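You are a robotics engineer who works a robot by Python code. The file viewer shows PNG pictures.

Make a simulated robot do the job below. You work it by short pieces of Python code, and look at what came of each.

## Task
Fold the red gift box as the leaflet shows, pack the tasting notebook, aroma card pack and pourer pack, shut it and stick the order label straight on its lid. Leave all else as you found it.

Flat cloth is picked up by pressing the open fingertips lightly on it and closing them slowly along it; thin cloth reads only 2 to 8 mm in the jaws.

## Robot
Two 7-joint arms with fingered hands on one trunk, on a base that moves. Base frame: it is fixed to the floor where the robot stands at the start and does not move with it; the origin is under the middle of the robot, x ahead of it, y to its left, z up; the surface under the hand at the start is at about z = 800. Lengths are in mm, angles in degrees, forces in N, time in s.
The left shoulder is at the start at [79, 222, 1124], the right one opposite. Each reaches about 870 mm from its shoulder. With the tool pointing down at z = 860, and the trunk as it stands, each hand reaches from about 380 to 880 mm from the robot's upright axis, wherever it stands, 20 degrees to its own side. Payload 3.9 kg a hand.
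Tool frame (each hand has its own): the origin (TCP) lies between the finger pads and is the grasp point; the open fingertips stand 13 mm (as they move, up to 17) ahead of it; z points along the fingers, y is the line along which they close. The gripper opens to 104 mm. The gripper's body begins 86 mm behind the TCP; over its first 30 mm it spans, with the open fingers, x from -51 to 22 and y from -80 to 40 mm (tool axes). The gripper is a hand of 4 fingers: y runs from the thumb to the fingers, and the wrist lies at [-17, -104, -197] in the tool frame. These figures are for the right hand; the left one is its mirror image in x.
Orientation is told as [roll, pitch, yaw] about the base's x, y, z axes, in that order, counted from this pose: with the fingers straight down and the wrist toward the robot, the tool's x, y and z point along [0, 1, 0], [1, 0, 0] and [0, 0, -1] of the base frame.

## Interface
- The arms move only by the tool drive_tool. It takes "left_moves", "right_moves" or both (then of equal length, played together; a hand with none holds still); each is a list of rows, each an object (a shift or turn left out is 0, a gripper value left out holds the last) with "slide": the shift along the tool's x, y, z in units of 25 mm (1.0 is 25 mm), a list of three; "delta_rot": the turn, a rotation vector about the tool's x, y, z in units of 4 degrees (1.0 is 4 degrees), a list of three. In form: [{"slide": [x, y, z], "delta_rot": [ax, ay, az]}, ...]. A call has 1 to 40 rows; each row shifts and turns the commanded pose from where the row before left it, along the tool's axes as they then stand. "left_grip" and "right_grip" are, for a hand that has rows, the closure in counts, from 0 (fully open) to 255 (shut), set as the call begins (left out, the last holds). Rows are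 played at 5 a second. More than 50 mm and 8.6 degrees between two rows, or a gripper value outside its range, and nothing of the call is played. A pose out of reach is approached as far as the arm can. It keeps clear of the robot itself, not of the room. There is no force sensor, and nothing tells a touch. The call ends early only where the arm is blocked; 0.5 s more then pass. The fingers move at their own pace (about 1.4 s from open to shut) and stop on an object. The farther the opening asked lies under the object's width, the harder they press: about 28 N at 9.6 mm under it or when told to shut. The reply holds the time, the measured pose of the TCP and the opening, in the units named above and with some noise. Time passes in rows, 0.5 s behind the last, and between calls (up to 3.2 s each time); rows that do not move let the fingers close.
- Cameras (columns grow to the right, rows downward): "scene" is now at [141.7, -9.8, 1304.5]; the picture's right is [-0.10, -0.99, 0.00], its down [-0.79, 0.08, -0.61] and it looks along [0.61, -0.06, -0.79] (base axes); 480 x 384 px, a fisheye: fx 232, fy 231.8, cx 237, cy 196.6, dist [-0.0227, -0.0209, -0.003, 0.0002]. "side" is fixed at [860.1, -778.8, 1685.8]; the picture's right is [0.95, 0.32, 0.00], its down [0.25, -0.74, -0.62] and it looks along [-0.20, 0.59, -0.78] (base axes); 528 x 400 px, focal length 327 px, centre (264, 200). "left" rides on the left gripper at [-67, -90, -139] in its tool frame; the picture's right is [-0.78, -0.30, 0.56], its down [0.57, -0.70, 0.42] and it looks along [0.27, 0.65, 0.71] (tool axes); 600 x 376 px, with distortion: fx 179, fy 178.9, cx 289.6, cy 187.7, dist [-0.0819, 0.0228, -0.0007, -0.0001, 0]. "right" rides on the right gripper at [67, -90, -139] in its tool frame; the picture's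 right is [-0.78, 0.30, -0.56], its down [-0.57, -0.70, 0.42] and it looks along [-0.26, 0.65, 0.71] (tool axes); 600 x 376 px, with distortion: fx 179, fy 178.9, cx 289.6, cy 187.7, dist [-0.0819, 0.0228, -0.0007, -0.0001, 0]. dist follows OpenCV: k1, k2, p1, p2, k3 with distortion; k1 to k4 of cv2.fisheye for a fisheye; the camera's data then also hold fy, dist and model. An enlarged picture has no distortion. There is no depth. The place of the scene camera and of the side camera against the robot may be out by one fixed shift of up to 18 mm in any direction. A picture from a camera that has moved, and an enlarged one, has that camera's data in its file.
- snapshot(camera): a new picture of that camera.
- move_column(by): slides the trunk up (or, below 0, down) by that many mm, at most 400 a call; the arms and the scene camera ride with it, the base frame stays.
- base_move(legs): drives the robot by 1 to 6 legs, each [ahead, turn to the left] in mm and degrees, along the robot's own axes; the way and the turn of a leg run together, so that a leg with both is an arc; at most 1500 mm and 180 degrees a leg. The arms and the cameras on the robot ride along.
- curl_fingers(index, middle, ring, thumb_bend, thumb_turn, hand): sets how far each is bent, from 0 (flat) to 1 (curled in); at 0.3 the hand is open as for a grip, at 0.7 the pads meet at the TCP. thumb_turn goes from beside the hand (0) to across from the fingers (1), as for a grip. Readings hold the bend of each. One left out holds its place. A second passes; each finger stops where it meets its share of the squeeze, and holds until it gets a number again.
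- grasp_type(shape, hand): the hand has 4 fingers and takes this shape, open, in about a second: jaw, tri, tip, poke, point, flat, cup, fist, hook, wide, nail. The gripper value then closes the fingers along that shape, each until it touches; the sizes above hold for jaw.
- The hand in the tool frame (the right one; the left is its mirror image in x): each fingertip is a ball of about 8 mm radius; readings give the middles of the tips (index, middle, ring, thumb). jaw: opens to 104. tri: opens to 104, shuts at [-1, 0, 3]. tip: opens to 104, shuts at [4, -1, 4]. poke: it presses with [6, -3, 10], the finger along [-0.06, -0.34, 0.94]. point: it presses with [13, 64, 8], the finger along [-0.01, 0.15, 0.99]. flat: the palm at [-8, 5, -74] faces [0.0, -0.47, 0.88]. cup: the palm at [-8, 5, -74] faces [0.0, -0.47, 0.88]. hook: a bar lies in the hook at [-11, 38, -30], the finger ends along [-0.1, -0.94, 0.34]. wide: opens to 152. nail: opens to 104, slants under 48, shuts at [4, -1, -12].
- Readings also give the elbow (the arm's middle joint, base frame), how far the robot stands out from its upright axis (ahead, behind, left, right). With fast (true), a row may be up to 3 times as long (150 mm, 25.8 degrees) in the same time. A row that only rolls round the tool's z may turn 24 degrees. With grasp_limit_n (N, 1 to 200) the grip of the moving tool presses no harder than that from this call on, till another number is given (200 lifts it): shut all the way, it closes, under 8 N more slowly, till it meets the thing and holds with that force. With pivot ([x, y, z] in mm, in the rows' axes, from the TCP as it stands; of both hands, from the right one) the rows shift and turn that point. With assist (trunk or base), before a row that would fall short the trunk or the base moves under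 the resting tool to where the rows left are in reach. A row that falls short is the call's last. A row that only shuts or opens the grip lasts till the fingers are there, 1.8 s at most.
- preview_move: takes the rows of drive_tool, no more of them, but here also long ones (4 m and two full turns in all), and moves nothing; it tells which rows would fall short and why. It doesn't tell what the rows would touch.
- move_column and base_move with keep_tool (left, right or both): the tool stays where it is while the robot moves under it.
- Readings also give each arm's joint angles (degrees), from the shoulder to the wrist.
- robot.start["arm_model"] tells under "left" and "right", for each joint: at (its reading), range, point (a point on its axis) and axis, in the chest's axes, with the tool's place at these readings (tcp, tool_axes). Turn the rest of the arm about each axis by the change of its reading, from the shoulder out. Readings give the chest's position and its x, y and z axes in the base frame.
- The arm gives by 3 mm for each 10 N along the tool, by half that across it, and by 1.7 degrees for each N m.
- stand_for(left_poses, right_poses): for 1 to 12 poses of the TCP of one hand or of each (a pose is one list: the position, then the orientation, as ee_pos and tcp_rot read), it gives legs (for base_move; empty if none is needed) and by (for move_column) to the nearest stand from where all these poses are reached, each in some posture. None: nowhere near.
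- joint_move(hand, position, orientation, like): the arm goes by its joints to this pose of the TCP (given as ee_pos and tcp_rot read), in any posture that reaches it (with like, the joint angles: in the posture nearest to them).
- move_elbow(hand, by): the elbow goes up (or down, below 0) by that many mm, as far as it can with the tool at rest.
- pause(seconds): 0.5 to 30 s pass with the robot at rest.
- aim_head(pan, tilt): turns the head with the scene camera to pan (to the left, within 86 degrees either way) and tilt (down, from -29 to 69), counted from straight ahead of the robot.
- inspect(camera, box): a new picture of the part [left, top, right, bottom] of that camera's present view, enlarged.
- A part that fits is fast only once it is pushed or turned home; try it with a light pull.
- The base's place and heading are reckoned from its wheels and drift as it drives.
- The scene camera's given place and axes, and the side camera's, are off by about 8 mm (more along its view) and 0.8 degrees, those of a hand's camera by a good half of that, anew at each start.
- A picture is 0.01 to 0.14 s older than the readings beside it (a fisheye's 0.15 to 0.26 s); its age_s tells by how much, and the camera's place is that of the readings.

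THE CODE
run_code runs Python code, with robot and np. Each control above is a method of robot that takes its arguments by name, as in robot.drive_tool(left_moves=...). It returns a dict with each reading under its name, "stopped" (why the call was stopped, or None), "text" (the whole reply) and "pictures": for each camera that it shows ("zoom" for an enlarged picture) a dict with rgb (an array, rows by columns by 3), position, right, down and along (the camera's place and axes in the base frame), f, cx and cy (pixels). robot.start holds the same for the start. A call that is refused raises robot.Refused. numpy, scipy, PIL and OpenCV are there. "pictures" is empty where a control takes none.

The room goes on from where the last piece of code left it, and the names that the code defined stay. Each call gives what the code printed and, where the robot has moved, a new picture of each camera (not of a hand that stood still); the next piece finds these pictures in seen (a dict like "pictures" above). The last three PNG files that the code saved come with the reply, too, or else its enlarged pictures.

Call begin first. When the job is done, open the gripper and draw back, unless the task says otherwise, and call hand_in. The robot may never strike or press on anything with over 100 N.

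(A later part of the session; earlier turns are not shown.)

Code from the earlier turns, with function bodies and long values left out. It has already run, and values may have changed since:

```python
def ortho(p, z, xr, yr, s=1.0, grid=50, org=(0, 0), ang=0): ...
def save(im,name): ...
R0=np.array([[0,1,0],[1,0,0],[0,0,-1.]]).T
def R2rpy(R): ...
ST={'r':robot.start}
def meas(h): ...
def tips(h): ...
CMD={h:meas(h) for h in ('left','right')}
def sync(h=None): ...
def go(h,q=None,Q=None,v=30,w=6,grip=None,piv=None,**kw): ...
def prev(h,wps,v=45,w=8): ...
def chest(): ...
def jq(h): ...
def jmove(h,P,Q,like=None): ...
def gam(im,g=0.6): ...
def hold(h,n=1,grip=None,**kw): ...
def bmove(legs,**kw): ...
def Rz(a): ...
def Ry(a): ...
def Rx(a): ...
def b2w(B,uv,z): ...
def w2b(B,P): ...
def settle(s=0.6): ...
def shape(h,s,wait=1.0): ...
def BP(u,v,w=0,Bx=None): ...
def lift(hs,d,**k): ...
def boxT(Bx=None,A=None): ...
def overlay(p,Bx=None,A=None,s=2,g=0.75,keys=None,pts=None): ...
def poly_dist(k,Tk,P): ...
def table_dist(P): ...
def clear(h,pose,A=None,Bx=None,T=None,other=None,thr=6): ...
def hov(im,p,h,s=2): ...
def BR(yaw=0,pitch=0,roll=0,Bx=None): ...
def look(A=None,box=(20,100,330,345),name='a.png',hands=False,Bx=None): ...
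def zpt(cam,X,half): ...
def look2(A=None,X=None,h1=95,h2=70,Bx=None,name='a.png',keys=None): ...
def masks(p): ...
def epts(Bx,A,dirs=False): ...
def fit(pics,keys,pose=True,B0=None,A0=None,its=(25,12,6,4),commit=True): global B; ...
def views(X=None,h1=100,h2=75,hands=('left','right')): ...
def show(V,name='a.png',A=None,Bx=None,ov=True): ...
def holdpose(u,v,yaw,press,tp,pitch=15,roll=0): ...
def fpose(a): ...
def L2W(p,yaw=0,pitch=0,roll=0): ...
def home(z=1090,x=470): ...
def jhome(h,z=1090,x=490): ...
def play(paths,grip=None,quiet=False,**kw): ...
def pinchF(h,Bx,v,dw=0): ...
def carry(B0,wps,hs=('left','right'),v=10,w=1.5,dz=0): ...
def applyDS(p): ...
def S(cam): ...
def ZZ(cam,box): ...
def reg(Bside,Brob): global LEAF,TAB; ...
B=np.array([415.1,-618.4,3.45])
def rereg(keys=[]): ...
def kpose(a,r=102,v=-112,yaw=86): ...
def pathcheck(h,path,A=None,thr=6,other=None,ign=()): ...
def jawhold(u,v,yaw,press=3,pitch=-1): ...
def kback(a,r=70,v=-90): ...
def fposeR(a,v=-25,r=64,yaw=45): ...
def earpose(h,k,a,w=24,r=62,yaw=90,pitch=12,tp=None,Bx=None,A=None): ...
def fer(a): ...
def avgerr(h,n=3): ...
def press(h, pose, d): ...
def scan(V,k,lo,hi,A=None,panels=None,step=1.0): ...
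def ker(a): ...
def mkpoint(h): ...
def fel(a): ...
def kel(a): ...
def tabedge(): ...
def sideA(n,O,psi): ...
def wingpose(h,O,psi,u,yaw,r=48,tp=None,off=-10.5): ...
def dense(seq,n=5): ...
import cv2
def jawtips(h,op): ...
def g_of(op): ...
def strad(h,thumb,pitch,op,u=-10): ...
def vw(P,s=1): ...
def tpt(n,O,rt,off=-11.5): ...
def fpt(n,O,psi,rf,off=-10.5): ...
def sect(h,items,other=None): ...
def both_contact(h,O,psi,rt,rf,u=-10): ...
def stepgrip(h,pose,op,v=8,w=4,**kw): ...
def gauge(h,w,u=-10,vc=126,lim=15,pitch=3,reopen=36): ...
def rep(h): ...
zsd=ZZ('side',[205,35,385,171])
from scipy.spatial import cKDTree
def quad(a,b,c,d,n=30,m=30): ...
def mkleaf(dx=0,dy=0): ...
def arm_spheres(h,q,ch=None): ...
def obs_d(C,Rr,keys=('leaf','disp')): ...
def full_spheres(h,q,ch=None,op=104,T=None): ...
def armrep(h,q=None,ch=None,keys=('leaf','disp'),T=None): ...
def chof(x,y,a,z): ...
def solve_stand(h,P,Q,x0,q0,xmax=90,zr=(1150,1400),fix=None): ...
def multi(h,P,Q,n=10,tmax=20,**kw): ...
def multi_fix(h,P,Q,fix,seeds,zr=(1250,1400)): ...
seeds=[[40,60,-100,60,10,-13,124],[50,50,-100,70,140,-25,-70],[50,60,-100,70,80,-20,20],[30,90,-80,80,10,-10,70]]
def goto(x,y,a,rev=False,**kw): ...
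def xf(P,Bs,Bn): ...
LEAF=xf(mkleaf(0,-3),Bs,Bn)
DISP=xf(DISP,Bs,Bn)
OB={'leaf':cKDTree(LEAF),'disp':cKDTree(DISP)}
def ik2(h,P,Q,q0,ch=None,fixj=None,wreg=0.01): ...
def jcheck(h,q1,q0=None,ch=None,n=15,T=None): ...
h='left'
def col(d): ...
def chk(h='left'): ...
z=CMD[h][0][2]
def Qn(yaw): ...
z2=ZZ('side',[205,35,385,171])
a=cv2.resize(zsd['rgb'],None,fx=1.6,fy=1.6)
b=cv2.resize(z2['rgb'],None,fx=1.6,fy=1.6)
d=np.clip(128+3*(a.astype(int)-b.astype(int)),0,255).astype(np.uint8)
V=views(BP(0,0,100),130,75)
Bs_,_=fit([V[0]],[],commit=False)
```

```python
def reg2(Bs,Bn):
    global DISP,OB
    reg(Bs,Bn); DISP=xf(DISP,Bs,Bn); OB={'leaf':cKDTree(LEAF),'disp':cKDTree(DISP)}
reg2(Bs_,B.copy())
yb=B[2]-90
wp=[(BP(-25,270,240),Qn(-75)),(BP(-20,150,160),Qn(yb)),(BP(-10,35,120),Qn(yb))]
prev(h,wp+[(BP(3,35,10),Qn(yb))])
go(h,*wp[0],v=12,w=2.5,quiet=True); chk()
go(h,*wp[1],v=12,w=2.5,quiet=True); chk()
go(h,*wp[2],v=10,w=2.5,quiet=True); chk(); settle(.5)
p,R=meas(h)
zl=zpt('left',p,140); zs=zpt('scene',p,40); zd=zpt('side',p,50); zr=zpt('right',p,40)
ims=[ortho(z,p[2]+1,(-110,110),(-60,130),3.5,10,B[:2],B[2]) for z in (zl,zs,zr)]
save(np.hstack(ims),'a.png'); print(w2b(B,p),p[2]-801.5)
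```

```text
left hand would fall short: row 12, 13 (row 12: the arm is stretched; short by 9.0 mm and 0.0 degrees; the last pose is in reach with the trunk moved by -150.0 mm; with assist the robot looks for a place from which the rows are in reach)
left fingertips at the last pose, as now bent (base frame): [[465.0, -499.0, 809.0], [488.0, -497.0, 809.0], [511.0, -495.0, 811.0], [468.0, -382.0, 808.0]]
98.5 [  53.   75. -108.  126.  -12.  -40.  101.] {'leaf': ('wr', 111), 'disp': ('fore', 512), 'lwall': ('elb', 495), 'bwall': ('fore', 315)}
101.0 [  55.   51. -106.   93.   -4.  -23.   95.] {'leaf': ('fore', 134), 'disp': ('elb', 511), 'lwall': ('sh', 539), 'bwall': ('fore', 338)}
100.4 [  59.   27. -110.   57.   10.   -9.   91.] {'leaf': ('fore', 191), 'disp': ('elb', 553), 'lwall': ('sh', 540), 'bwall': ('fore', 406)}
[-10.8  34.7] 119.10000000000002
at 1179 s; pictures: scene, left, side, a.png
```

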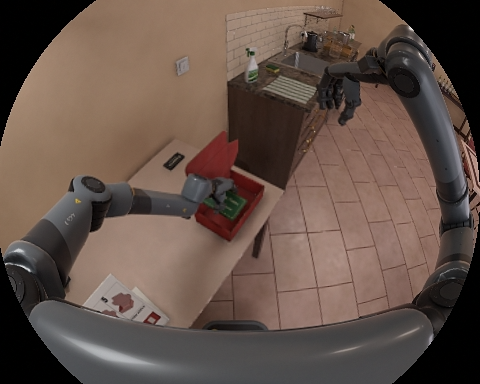

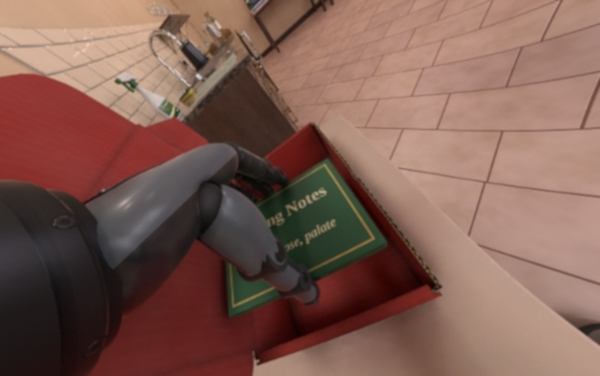

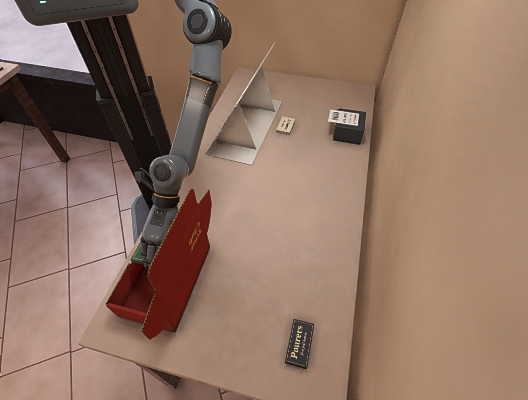

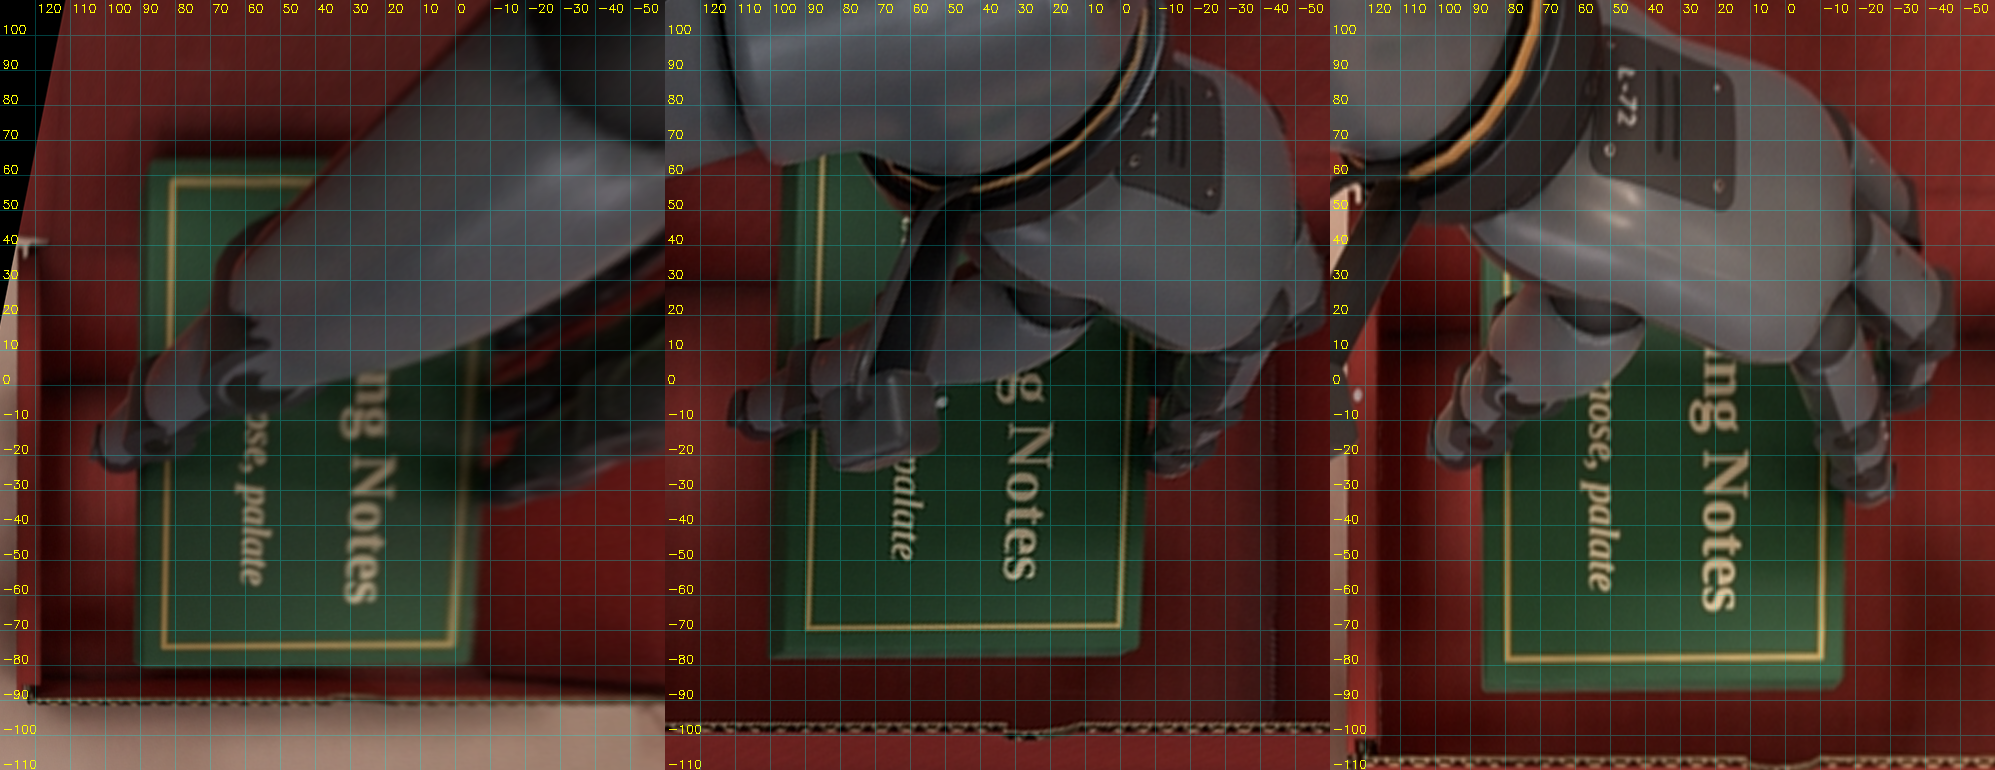

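```python
def armbox(h,q=None,ch=None,A=None,thr=40):
    C,Rr,N,P,Q=arm_spheres(h,jq(h) if q is None else q,ch); out={}
    for k,Tk in boxT(None,A).items():
        d=poly_dist(k,Tk,C)-Rr; j=d.argmin()
        if d[j]<thr: out[k]=(N[j].item(),int(d[j]))
    return out
Vl=[S('left'),zpt('scene',BP(0,0,100),75)]
fit(Vl[:1],[],commit=False); fit(Vl,[],commit=True)
go(h,BP(1,33,120),Qn(B[2]-90),v=5); c,C=chest()
print(armbox(h),armbox(h,ch=(c-[0,0,110],C)),clear(h,(BP(1,33,12),CMD[h][1]),thr=12))
col(-55); print(w2b(B,meas(h)[0]))
V=views(BP(0,30,60),80,45,hands=('left',)); V.append(zpt('right',BP(0,30,50),40)); show(V,ov=False)
```

```text
B [466.7, -482.0, 4.3] {} n [160] med 0.86
B [473.4, -480.2, 4.6] {} n [95, 231] med 1.86
left pos [ 472.5 -446.2  920.3] rpy [ -1.4  -2.  -85.3] err [ 0.7  1.  -1.2] rot err [ 0.  -0.1  0.1]
{'T': ('wr', 25), 'WL': ('wr', 38)} {'lid': ('wr', 18), 'T': ('wr', 29), 'WL': ('wr', 17)} ['base:thumb2 -1', 'table:thumb2 1']
col [56.7, 30.6, 1416.4] L [ 471.9 -446.7  865.8] R [ 198.2 -483.5 1366.3]
[ 1.2 33.5]
Traceback (most recent call last):
  File "code146", line 12, in <module>
    V=views(BP(0,30,60),80,45,hands=('left',)); V.append(zpt('right',BP(0,30,50),40)); show(V,ov=False)
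                                                                                       ~~~~^^^^^^^^^^^^
  File "code31", line 61, in show
    bot=np.hstack([f(p,1.39) for p in V[2:]]); bot=np.pad(bot,((0,0),(0,max(0,top.shape[1]-bot.shape[1])),(0,0)))[:,:top.shape[1]]
ValueError: all the input array dimensions except for the concatenation axis must match exactly, but along dimension 0, the array at index 0 has size 523 and the array at index 1 has size 524
at 1182 s; pictures: scene, right, left, side, 1386_zoom.png, 1388_zoom.png, 1391_zoom.png
```

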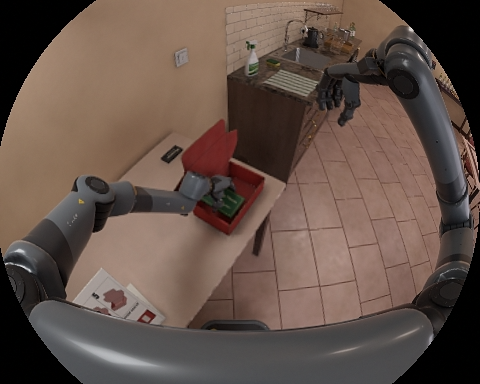

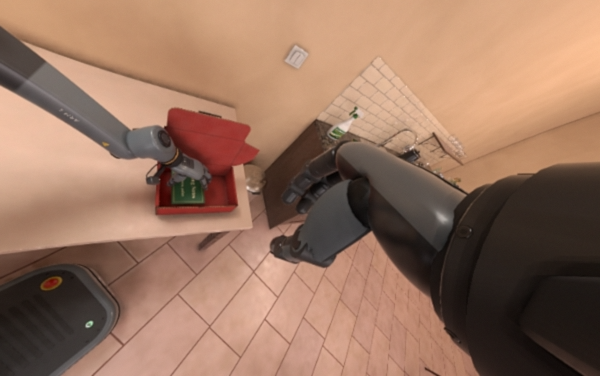

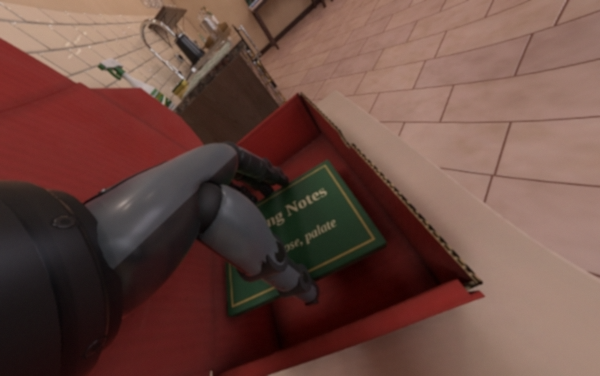

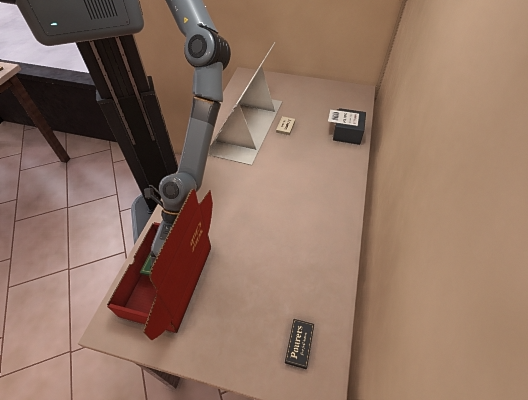

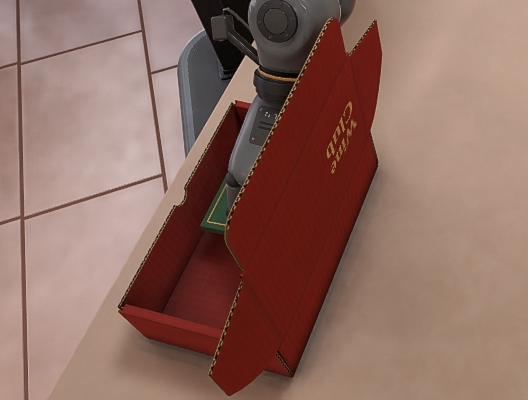

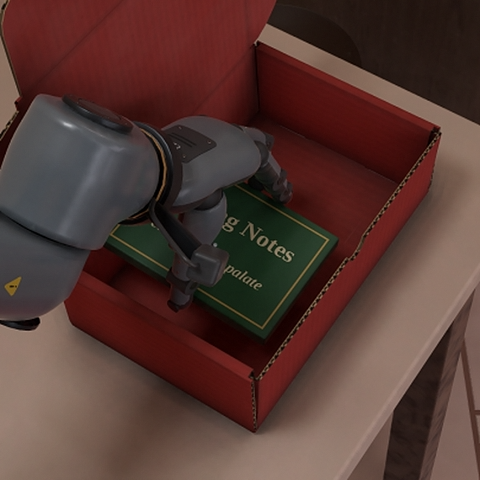

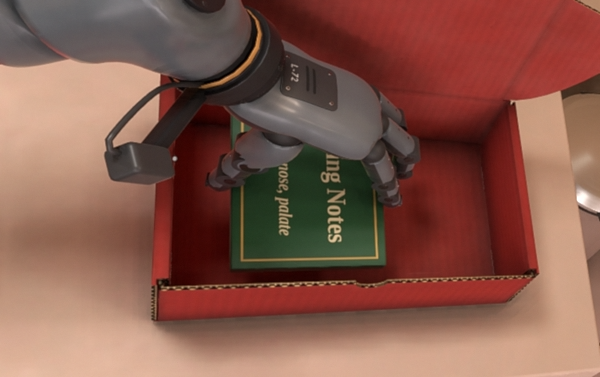

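```python
go(h,BP(-3,33,64),None,v=2,quiet=True)
col(-35)
Bl,_=fit([S('left')],[],commit=False); print(w2b(Bl,meas(h)[0]))
e0=avgerr(h); print(e0,tips(h)[:,2])
go(h,BP(-3,33,10.5)-[0,0,e0[2]],None,v=3,quiet=True); print(avgerr(h)-e0,tips(h)[:,2],ST['r']['left_gripper_width'])
pl=S('left'); save(cv2.resize(gam(pl['rgb'],0.7),None,fx=2,fy=2,interpolation=cv2.INTER_CUBIC),'a.png')
```

```text
col [55.9, 31.0, 1380.6] L [ 467.5 -447.   829.8] R [ 197.7 -483.8 1329.9]
B [473.8, -483.4, 4.6] {} n [87] med 0.71
[-3.4 36.8]
[0.  0.1 0.1] [826.  825.9 829.3 828.1]
[ 0.4 -1.3 15.8] [823.9 823.9 827.3 825.9] 0.2
at 1191 s; pictures: scene, right, left, side, a.png
```

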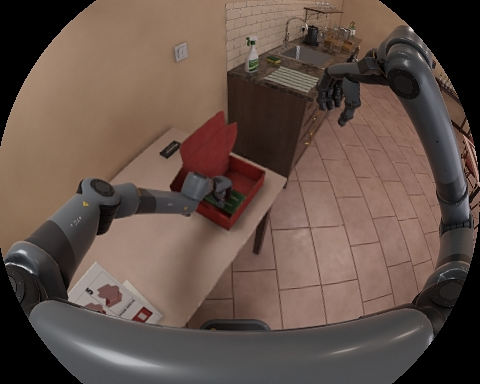

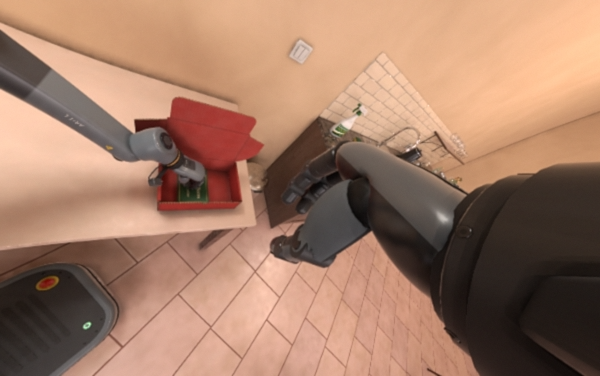

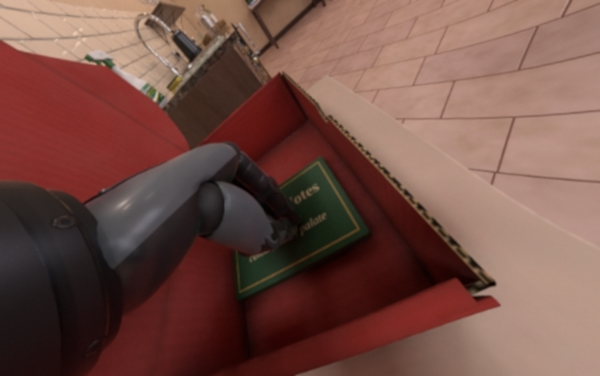

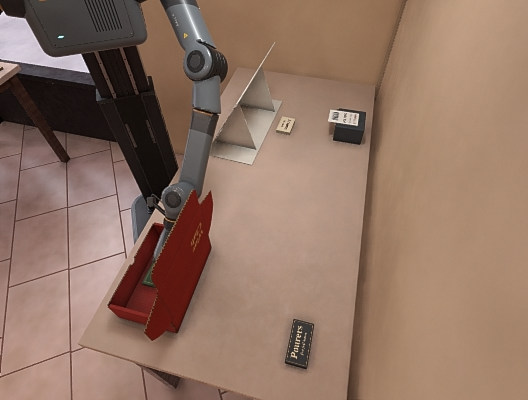

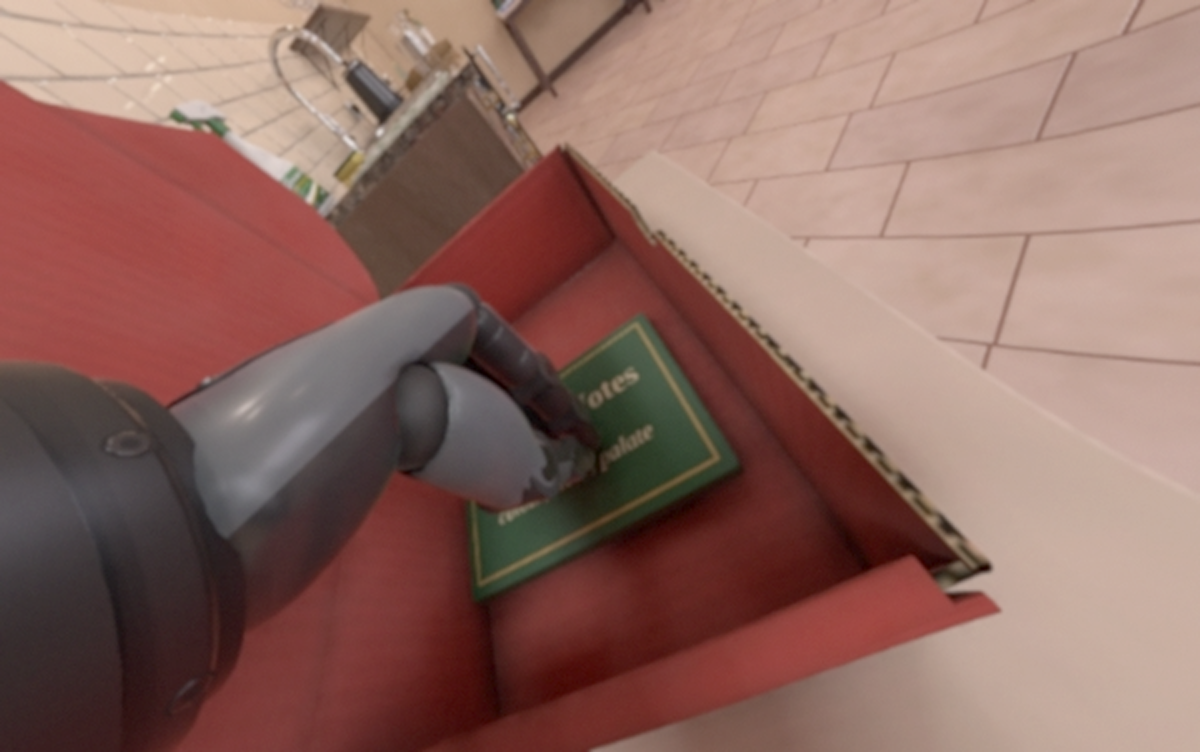

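```python
lift([h],30,v=8); 
col(95); hold(h,2,grip=130)
go(h,BP(-60,150,190),BR(-70,0),v=20,quiet=True); settle(.5)
V=views(BP(0,0,60),100,55); fit(V[1:2],['F','K'],commit=False); show(V)
zs=V[1]; zr=zpt('right',BP(0,0,20),50)
save(np.hstack([ortho(z,812.5,(-100,100),(-140,140),3,10,B[:2],B[2]) for z in (zs,zr)]),'b.png')
```

```text
col [55.4, 30.9, 1475.5] L [ 466.4 -447.8  935.9] R [ 196.3 -481.9 1425. ]
B [478.8, -477.3, 5.0] {'F': (87.5, 0.5), 'K': (88.6, 0.1)} n [169] med 0.25
at 1199 s; pictures: scene, right, left, side, a.png, b.png
```

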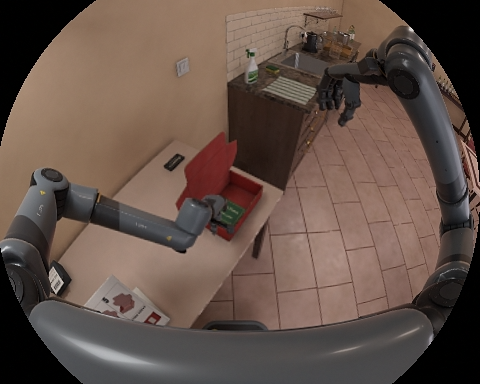

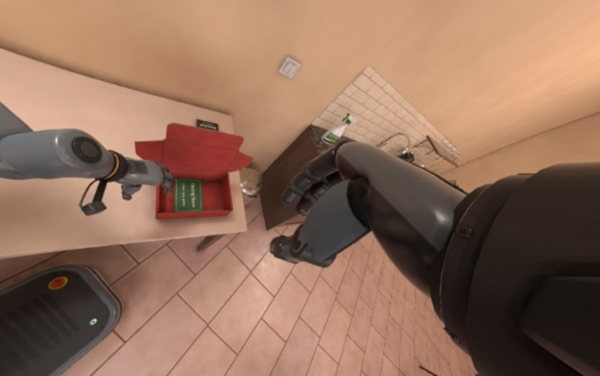

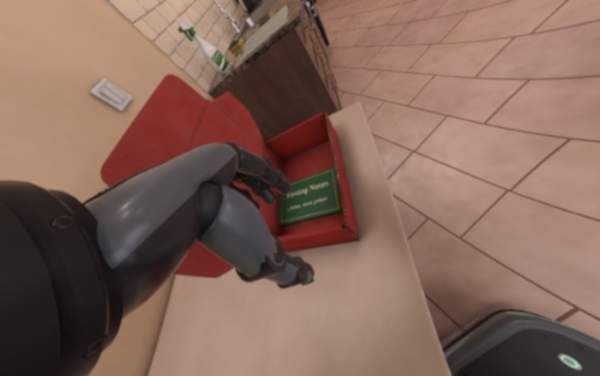

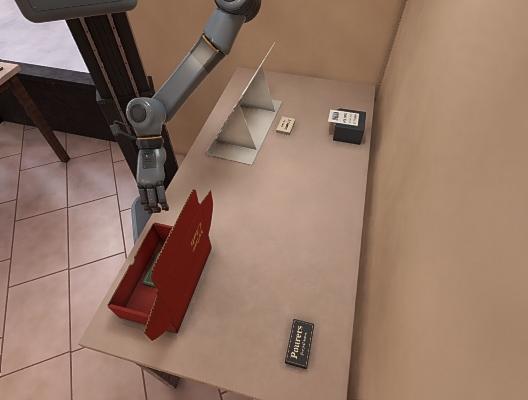

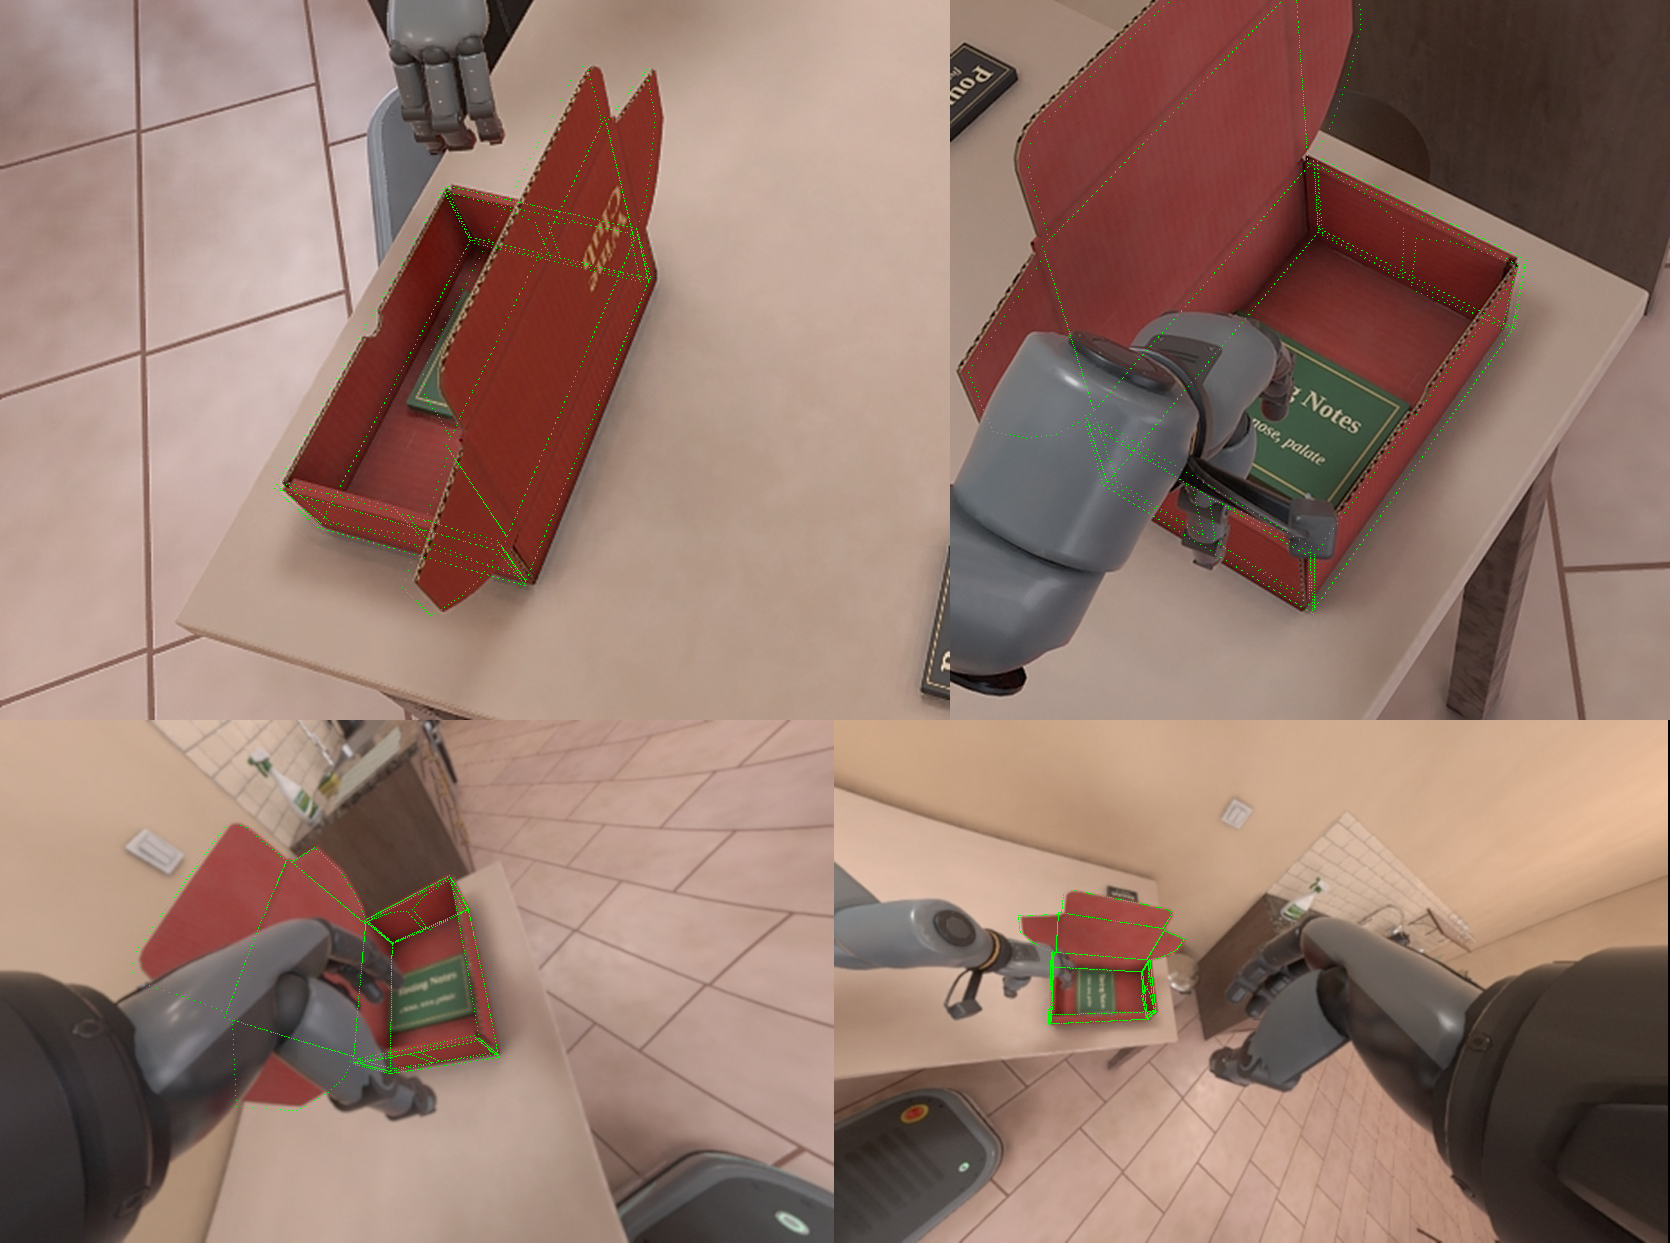

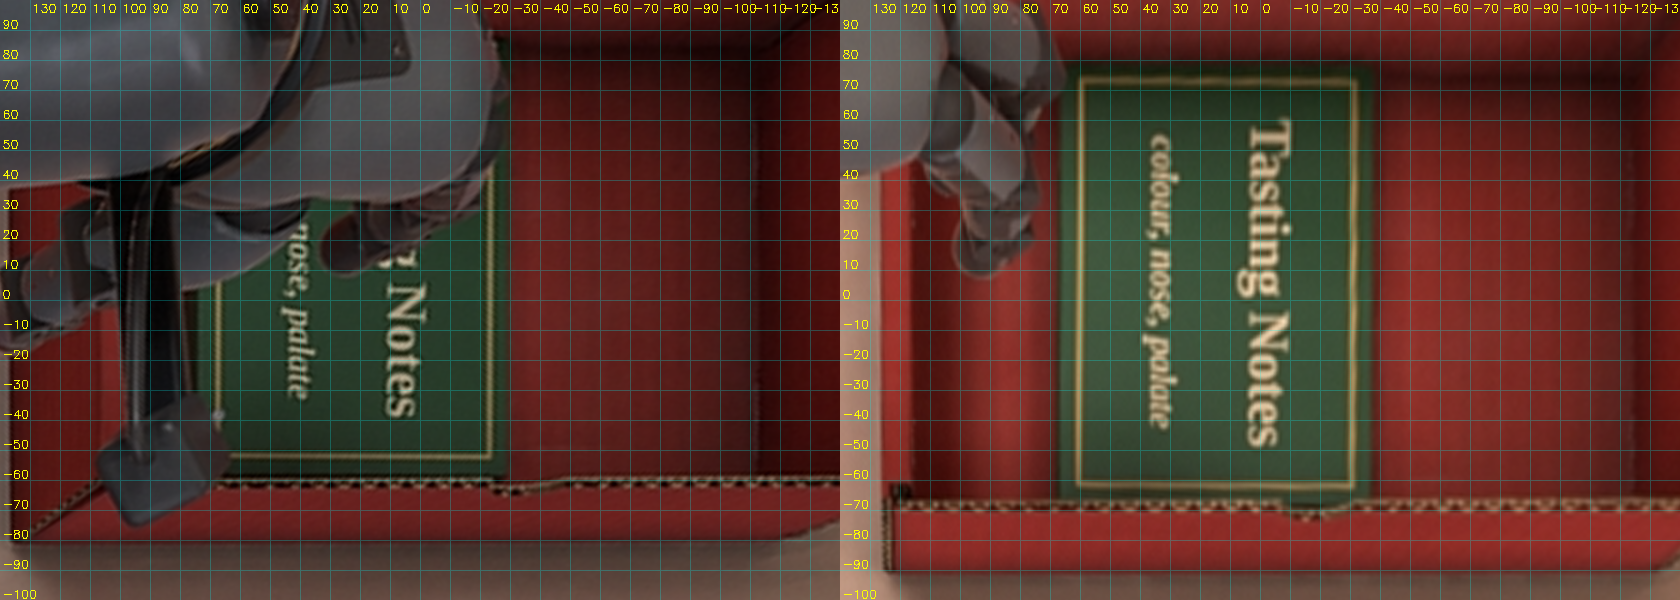

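```python
B[:]=[478.8,-477.3,5.0]
shape('left','jaw')
P_,Q_=L2W([520,240,1200],-20); go('left',P_,Q_,v=35,quiet=True)
P_,Q_=L2W([500,230,1420],-20); prev('left',[(P_,Q_)]); go('left',P_,Q_,v=35); print(jq('left'),ST['r']['left_elbow'],ST['r']['stands out'])
AR=np.r_[xf([598,286,0],Bs_,np.array([473.4,-476.9,4.6]))[:2],1.0]; print(AR)
x0,y0,a0=ST['r']['robot x, y, heading']
Pa,Qa=np.array([AR[0]+3,AR[1],812.]),Rz(90+AR[2])@R0
for a in (25,35,45,55):
    for c,q,s,rp in multi_fix('right',Pa,Qa,(x0,y0,a),seeds+[[82,50,-125,90,21,1,72],[22,81,-78,97,1,0,68]],zr=(1230,1330))[:2]: print(round(c),q.round(0),s.round(0),rp, {k:v for k,v in armrep('left',jq('left'),chof(*s)).items() if k in('leaf','lwall')})
```

```text
left jaw [0.31, 0.3, 0.3, 0.34, 0.97] [[-11.1, 58.9, 2.8], [11.1, 59.6, 4.2], [35.2, 59.7, 1.2], [0.0, -60.5, 0.6]]
every row is in reach
left fingertips at the last pose, as now bent (base frame): [[548.0, -288.0, 1417.0], [570.0, -281.0, 1416.0], [593.0, -274.0, 1419.0], [525.0, -170.0, 1419.0]]
left pos [ 541.4 -228.6 1418.2] rpy [  0.    0.1 -73. ] err [ 1.3 -1.5 -1.8] rot err [ 0.1  0.  -0.1]
[ 118.   106.4 -102.6  136.9   91.9  -55.7   36.4] [519.2, 228.1, 1598.5] [580.0, 236.0, 564.0, 532.0]
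[601.7 276.1   1. ]
905 [  79.   38. -115.   68.  -26.   20.  112.] [  55.   33.   25. 1226.] {'leaf': ('index3', 44), 'disp': ('palm', 142), 'lwall': ('middle3', 371), 'bwall': ('wr', 255)} {'leaf': ('middle3', 96), 'lwall': ('fore', 79)}
905 [  79.   38. -115.   68.  -26.   20.  112.] [  55.   33.   25. 1226.] {'leaf': ('index3', 44), 'disp': ('palm', 142), 'lwall': ('middle3', 371), 'bwall': ('wr', 255)} {'leaf': ('middle3', 96), 'lwall': ('fore', 79)}
610 [  76.   50. -120.   78.   -6.   12.   94.] [  55.   33.   35. 1254.] {'leaf': ('index3', 44), 'disp': ('palm', 139), 'lwall': ('middle3', 369), 'bwall': ('wr', 276)} {'leaf': ('index3', 176), 'lwall': ('fore', 97)}
614 [  80.   51. -123.   82.   -1.   11.   92.] [  55.   33.   35. 1233.] {'leaf': ('index3', 44), 'disp': ('palm', 139), 'lwall': ('middle3', 369), 'bwall': ('wr', 276)} {'leaf': ('index3', 161), 'lwall': ('fore', 97)}
619 [  64.   63. -113.   84.   -3.    7.   85.] [  55.   33.   45. 1279.] {'leaf': ('index3', 44), 'disp': ('palm', 139), 'lwall': ('middle3', 368), 'bwall': ('wr', 275)} {'leaf': ('index3', 270), 'lwall': ('ring2', 82)}
626 [  58.   60. -108.   79.   -5.    8.   84.] [  55.   33.   45. 1309.] {'leaf': ('index3', 44), 'disp': ('palm', 139), 'lwall': ('middle3', 369), 'bwall': ('wr', 274)} {'leaf': ('index3', 288), 'lwall': ('ring2', 82)}
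637 [ 41.  72. -93.  84.  -7.   6.  81.] [  55.   33.   55. 1318.] {'leaf': ('index3', 44), 'disp': ('palm', 139), 'lwall': ('middle3', 368), 'bwall': ('wr', 274)} {'leaf': ('index3', 375), 'lwall': ('ring2', 45)}
638 [ 42.  72. -94.  85.  -4.   5.  78.] [  55.   33.   55. 1319.] {'leaf': ('index3', 44), 'disp': ('palm', 139), 'lwall': ('middle3', 369), 'bwall': ('wr', 273)} {'leaf': ('index3', 375), 'lwall': ('ring2', 45)}
at 1207 s; pictures: scene, left, side
```

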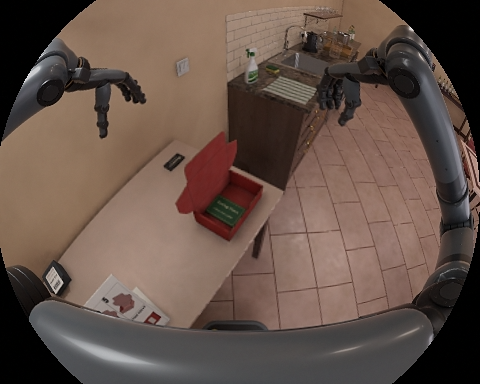

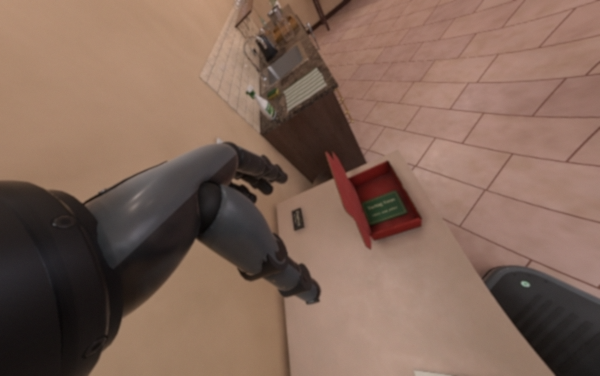

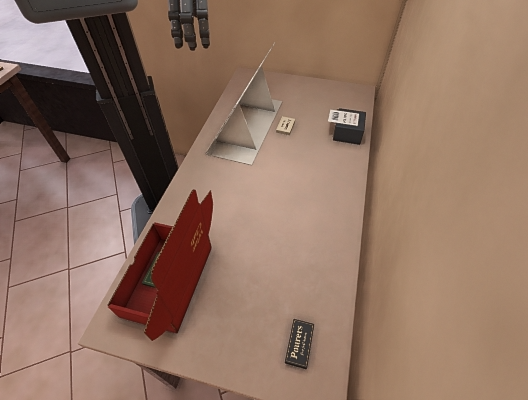

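```python
x0,y0,a0=ST['r']['robot x, y, heading']
print([armrep('left',jq('left'),chof(x0,y0,a,1475))['lwall'] for a in range(-10,45,10)])
bmove([[0,40-a0]]); settle(.5); sync()
print(armrep('left'),armrep('right'),meas('right')[0])
X=np.array([600,280,816.])
zr=zpt('right',X,45); zl=zpt('left',X,45); zd=zpt('side',X,35); zs=zpt('scene',np.array([450,230,950.]),95)
ims=[ortho(z,816,(520,700),(180,380),3,10) for z in (zr,zl,zd)]
save(np.hstack(ims),'a.png'); save(overlay(zs,keys=[],pts=LEAF[:1800:7],s=1.6),'b.png')
```

```text
[('elb', 140), ('elb', 105), ('fore', 83), ('fore', 77), ('fore', 86), ('ring2', 108)]
[58.8, 29.8, 40.9] [581.0, 241.0, 565.0, 530.0]
{'leaf': ('index3', 384), 'disp': ('index3', 703), 'lwall': ('ring2', 106), 'bwall': ('index2', 580)} {'leaf': ('elb', 283), 'disp': ('ring3', 568), 'lwall': ('index1', 457), 'bwall': ('ring1', 330)} [ 558.8  206.1 1425.9]
at 1218 s; pictures: scene, right, left, side, a.png, b.png
```

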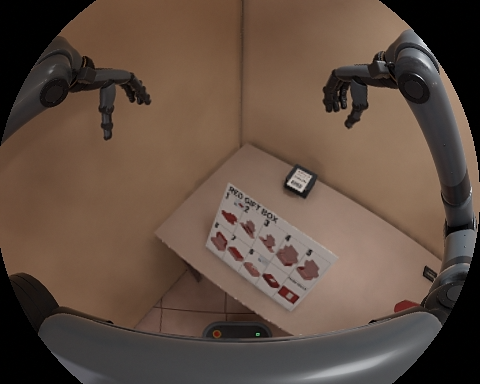

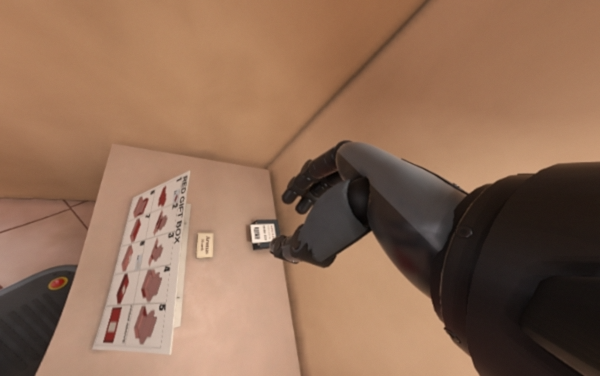

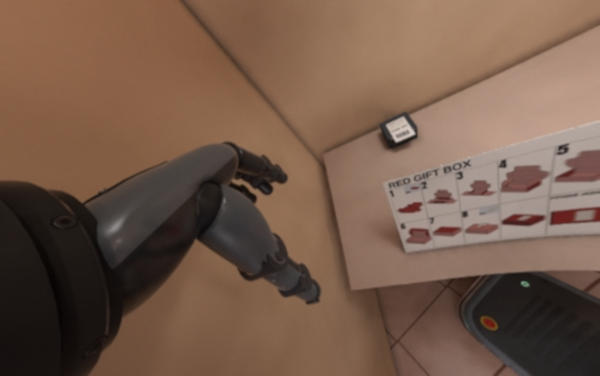

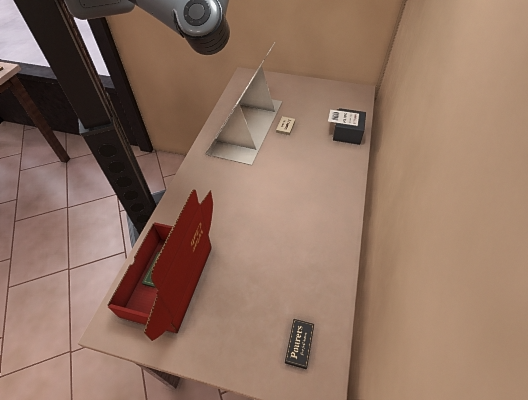

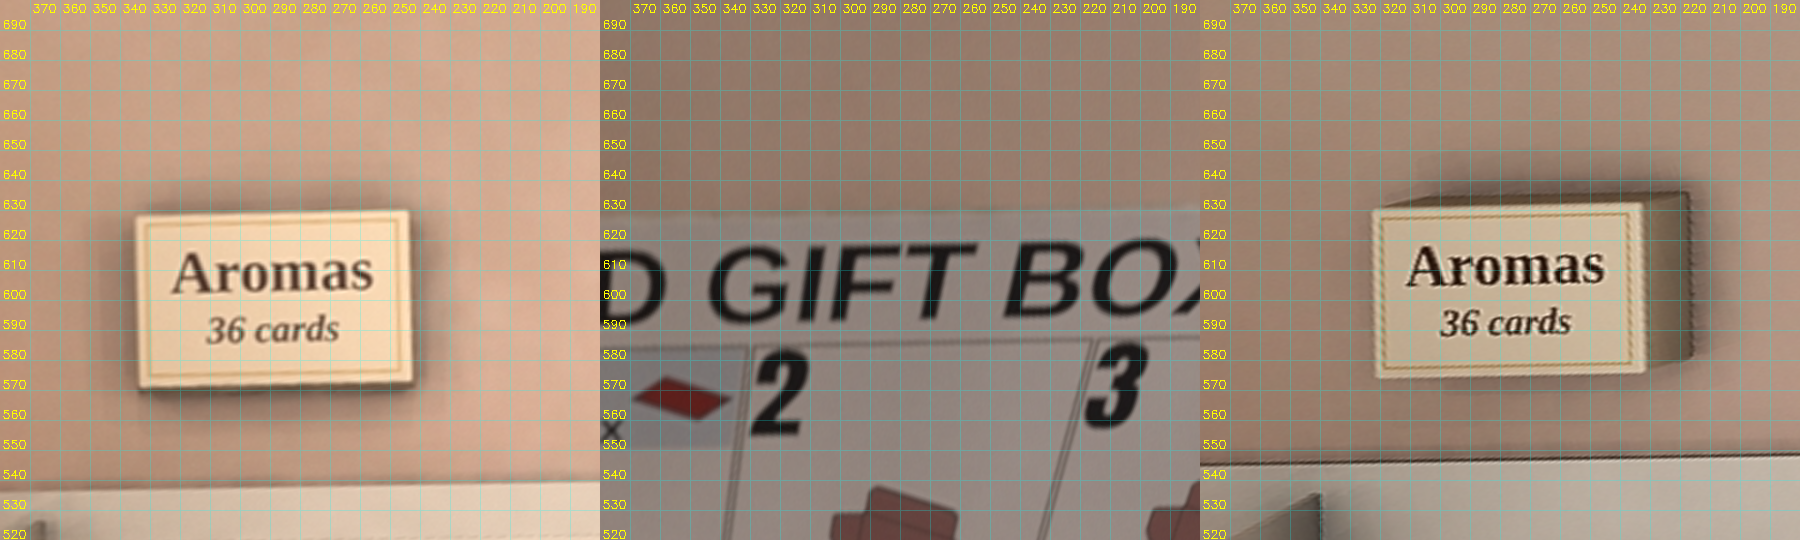

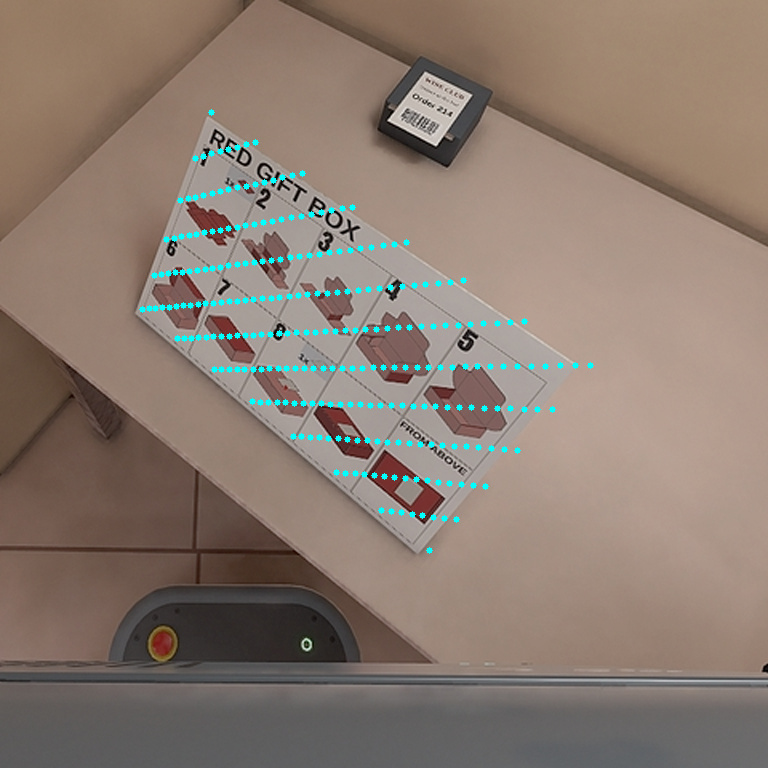

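```python
reg2(np.array([602.6,284,1.2]),np.array([600.5,289,1.5]))
AR=np.array([600.5,288.5,1.3]); h='right'
fix=ST['r']['robot x, y, heading']; cz=ST['r']['chest position'][2]
Qa=Rz(90+AR[2])@Ry(-1.5)@Rx(1.5)@R0
print((jawtips('right',91)@Qa.T)[:,2])
Pa=b2w(AR,np.array([-3,1.5]),810.5)
o=multi_fix(h,Pa,Qa,fix,[[70,57,-116,81,-4,9,90],[50,50,-100,70,140,-25,-70],[50,60,-100,70,80,-20,20]],zr=(1250,1290))
for c,q,s,rp in o: print(round(c),q.round(0),s.round(0),rp)
qg,zg=o[0][1],o[0][2][3]
H2=Pa+[0,0,cz-zg]; q2,e=ik2(h,H2,Qa,qg); print(H2,q2.round(0),e,jq(h))
jcheck(h,q2)
H1=H2+[10,-20,170]; q1,e=ik2(h,H1,Qa,0.7*q2+0.3*jq(h)); print(q1.round(0),e); jcheck(h,q1); jcheck(h,q2,q1)
```

```text
[-1.4 -2.9  0.5 -2.7]
588 [  67.   56. -112.   80.   -8.   10.   91.] [  59.   30.   41. 1265.] {'leaf': ('index3', 40), 'disp': ('palm', 140), 'lwall': ('middle3', 355), 'bwall': ('wr', 276)}
597 [  73.   58. -118.   85.    3.    8.   85.] [  59.   30.   41. 1249.] {'leaf': ('index3', 40), 'disp': ('palm', 140), 'lwall': ('middle3', 356), 'bwall': ('wr', 275)}
1510 [  76.   49. -114.   81.  146.   -8.  -53.] [  59.   30.   41. 1295.] {'leaf': ('index3', 42), 'disp': ('palm', 135), 'lwall': ('middle3', 356), 'bwall': ('wr', 261)}
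[ 597.5  289.9 1020.2] [  68.   57. -113.   81.   -8.    9.   92.] 9.296429201998557e-05 [  37.    59.9   -5.8  134.7   69.2 -100.    37.5]
{'leaf': ('cam', 73, np.float64(1.0)), 'disp': ('ring3', 207, np.float64(1.0)), 'lwall': ('index3', 248, np.float64(0.64)), 'bwall': ('ring3', 241, np.float64(0.5))} tcp box [ 559.  205. 1020.] [ 627.  412. 1425.]
[ 57.  76. -69. 113.  86. -38.  -3.] 0.005959606595878289
{'leaf': ('thumb2', 153, np.float64(1.0)), 'disp': ('middle3', 340, np.float64(1.0)), 'lwall': ('middle3', 354, np.float64(0.64)), 'bwall': ('wr', 261, np.float64(1.0))} tcp box [ 546.  205. 1190.] [ 607.  289. 1425.]
{'leaf': ('cam', 73, np.float64(1.0)), 'disp': ('ring3', 207, np.float64(1.0)), 'lwall': ('index3', 328, np.float64(0.71)), 'bwall': ('ring3', 218, np.float64(0.43))} tcp box [ 597.  270. 1020.] [ 670.  326. 1190.]
at 1218 s; pictures: none, as the robot has not moved
```

```python
c,C=chest()
print([armrep(h,q2,(c-[0,0,d],C))['leaf'] for d in range(0,215,20)])
H2b=H2+[30,0,0]; q2b,e=ik2(h,H2b,Qa,q2); print(q2b.round(0),[armrep(h,q2b,(c-[0,0,d],C))['leaf'] for d in range(0,215,20)])
H1=H2+[25,-20,170]; q1,e=ik2(h,H1,Qa,q2b,wreg=0.03); print(q1.round(0),e); jcheck(h,q1); jcheck(h,q2b,q1)
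hold(h,1,grip=0,grasp_limit_n=12)
jmove(h,H1,Qa,q1); print(armrep(h))
```

```text
[('cam', 73), ('cam', 55), ('cam', 38), ('cam', 23), ('cam', 14), ('cam', 8), ('cam', 11), ('cam', 21), ('cam', 30), ('cam', 40), ('index3', 42)]
[  67.   55. -113.   74.   -6.   14.   90.] [('cam', 88), ('cam', 73), ('cam', 59), ('cam', 49), ('cam', 42), ('cam', 38), ('cam', 39), ('cam', 47), ('cam', 57), ('cam', 66), ('index3', 70)]
[  98.   72. -129.   95.  -16.   19.  110.] 0.021235277643521323
{'leaf': ('thumb2', 163, np.float64(1.0)), 'disp': ('middle3', 333, np.float64(1.0)), 'lwall': ('index3', 229, np.float64(0.64)), 'bwall': ('wr', 237, np.float64(1.0))} tcp box [ 559.  205. 1190.] [ 622.  431. 1425.]
{'leaf': ('cam', 88, np.float64(1.0)), 'disp': ('ring3', 186, np.float64(1.0)), 'lwall': ('middle3', 357, np.float64(0.79)), 'bwall': ('wr', 234, np.float64(0.21))} tcp box [ 622.  270. 1020.] [ 634.  290. 1190.]
right pos [ 622.8  268.7 1189.9] rpy [ 1.6 -1.6 91. ] err [ 0.3 -1.2 -0.3] rot err [ 0.1  0.1 -0.3]
[  98.8   72.  -130.7   95.9  -13.7   18.8  108.2]
{'leaf': ('index3', 158), 'disp': ('ring3', 326), 'lwall': ('middle2', 378), 'bwall': ('wr', 241)}
at 1226 s; pictures: scene, right, side
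```

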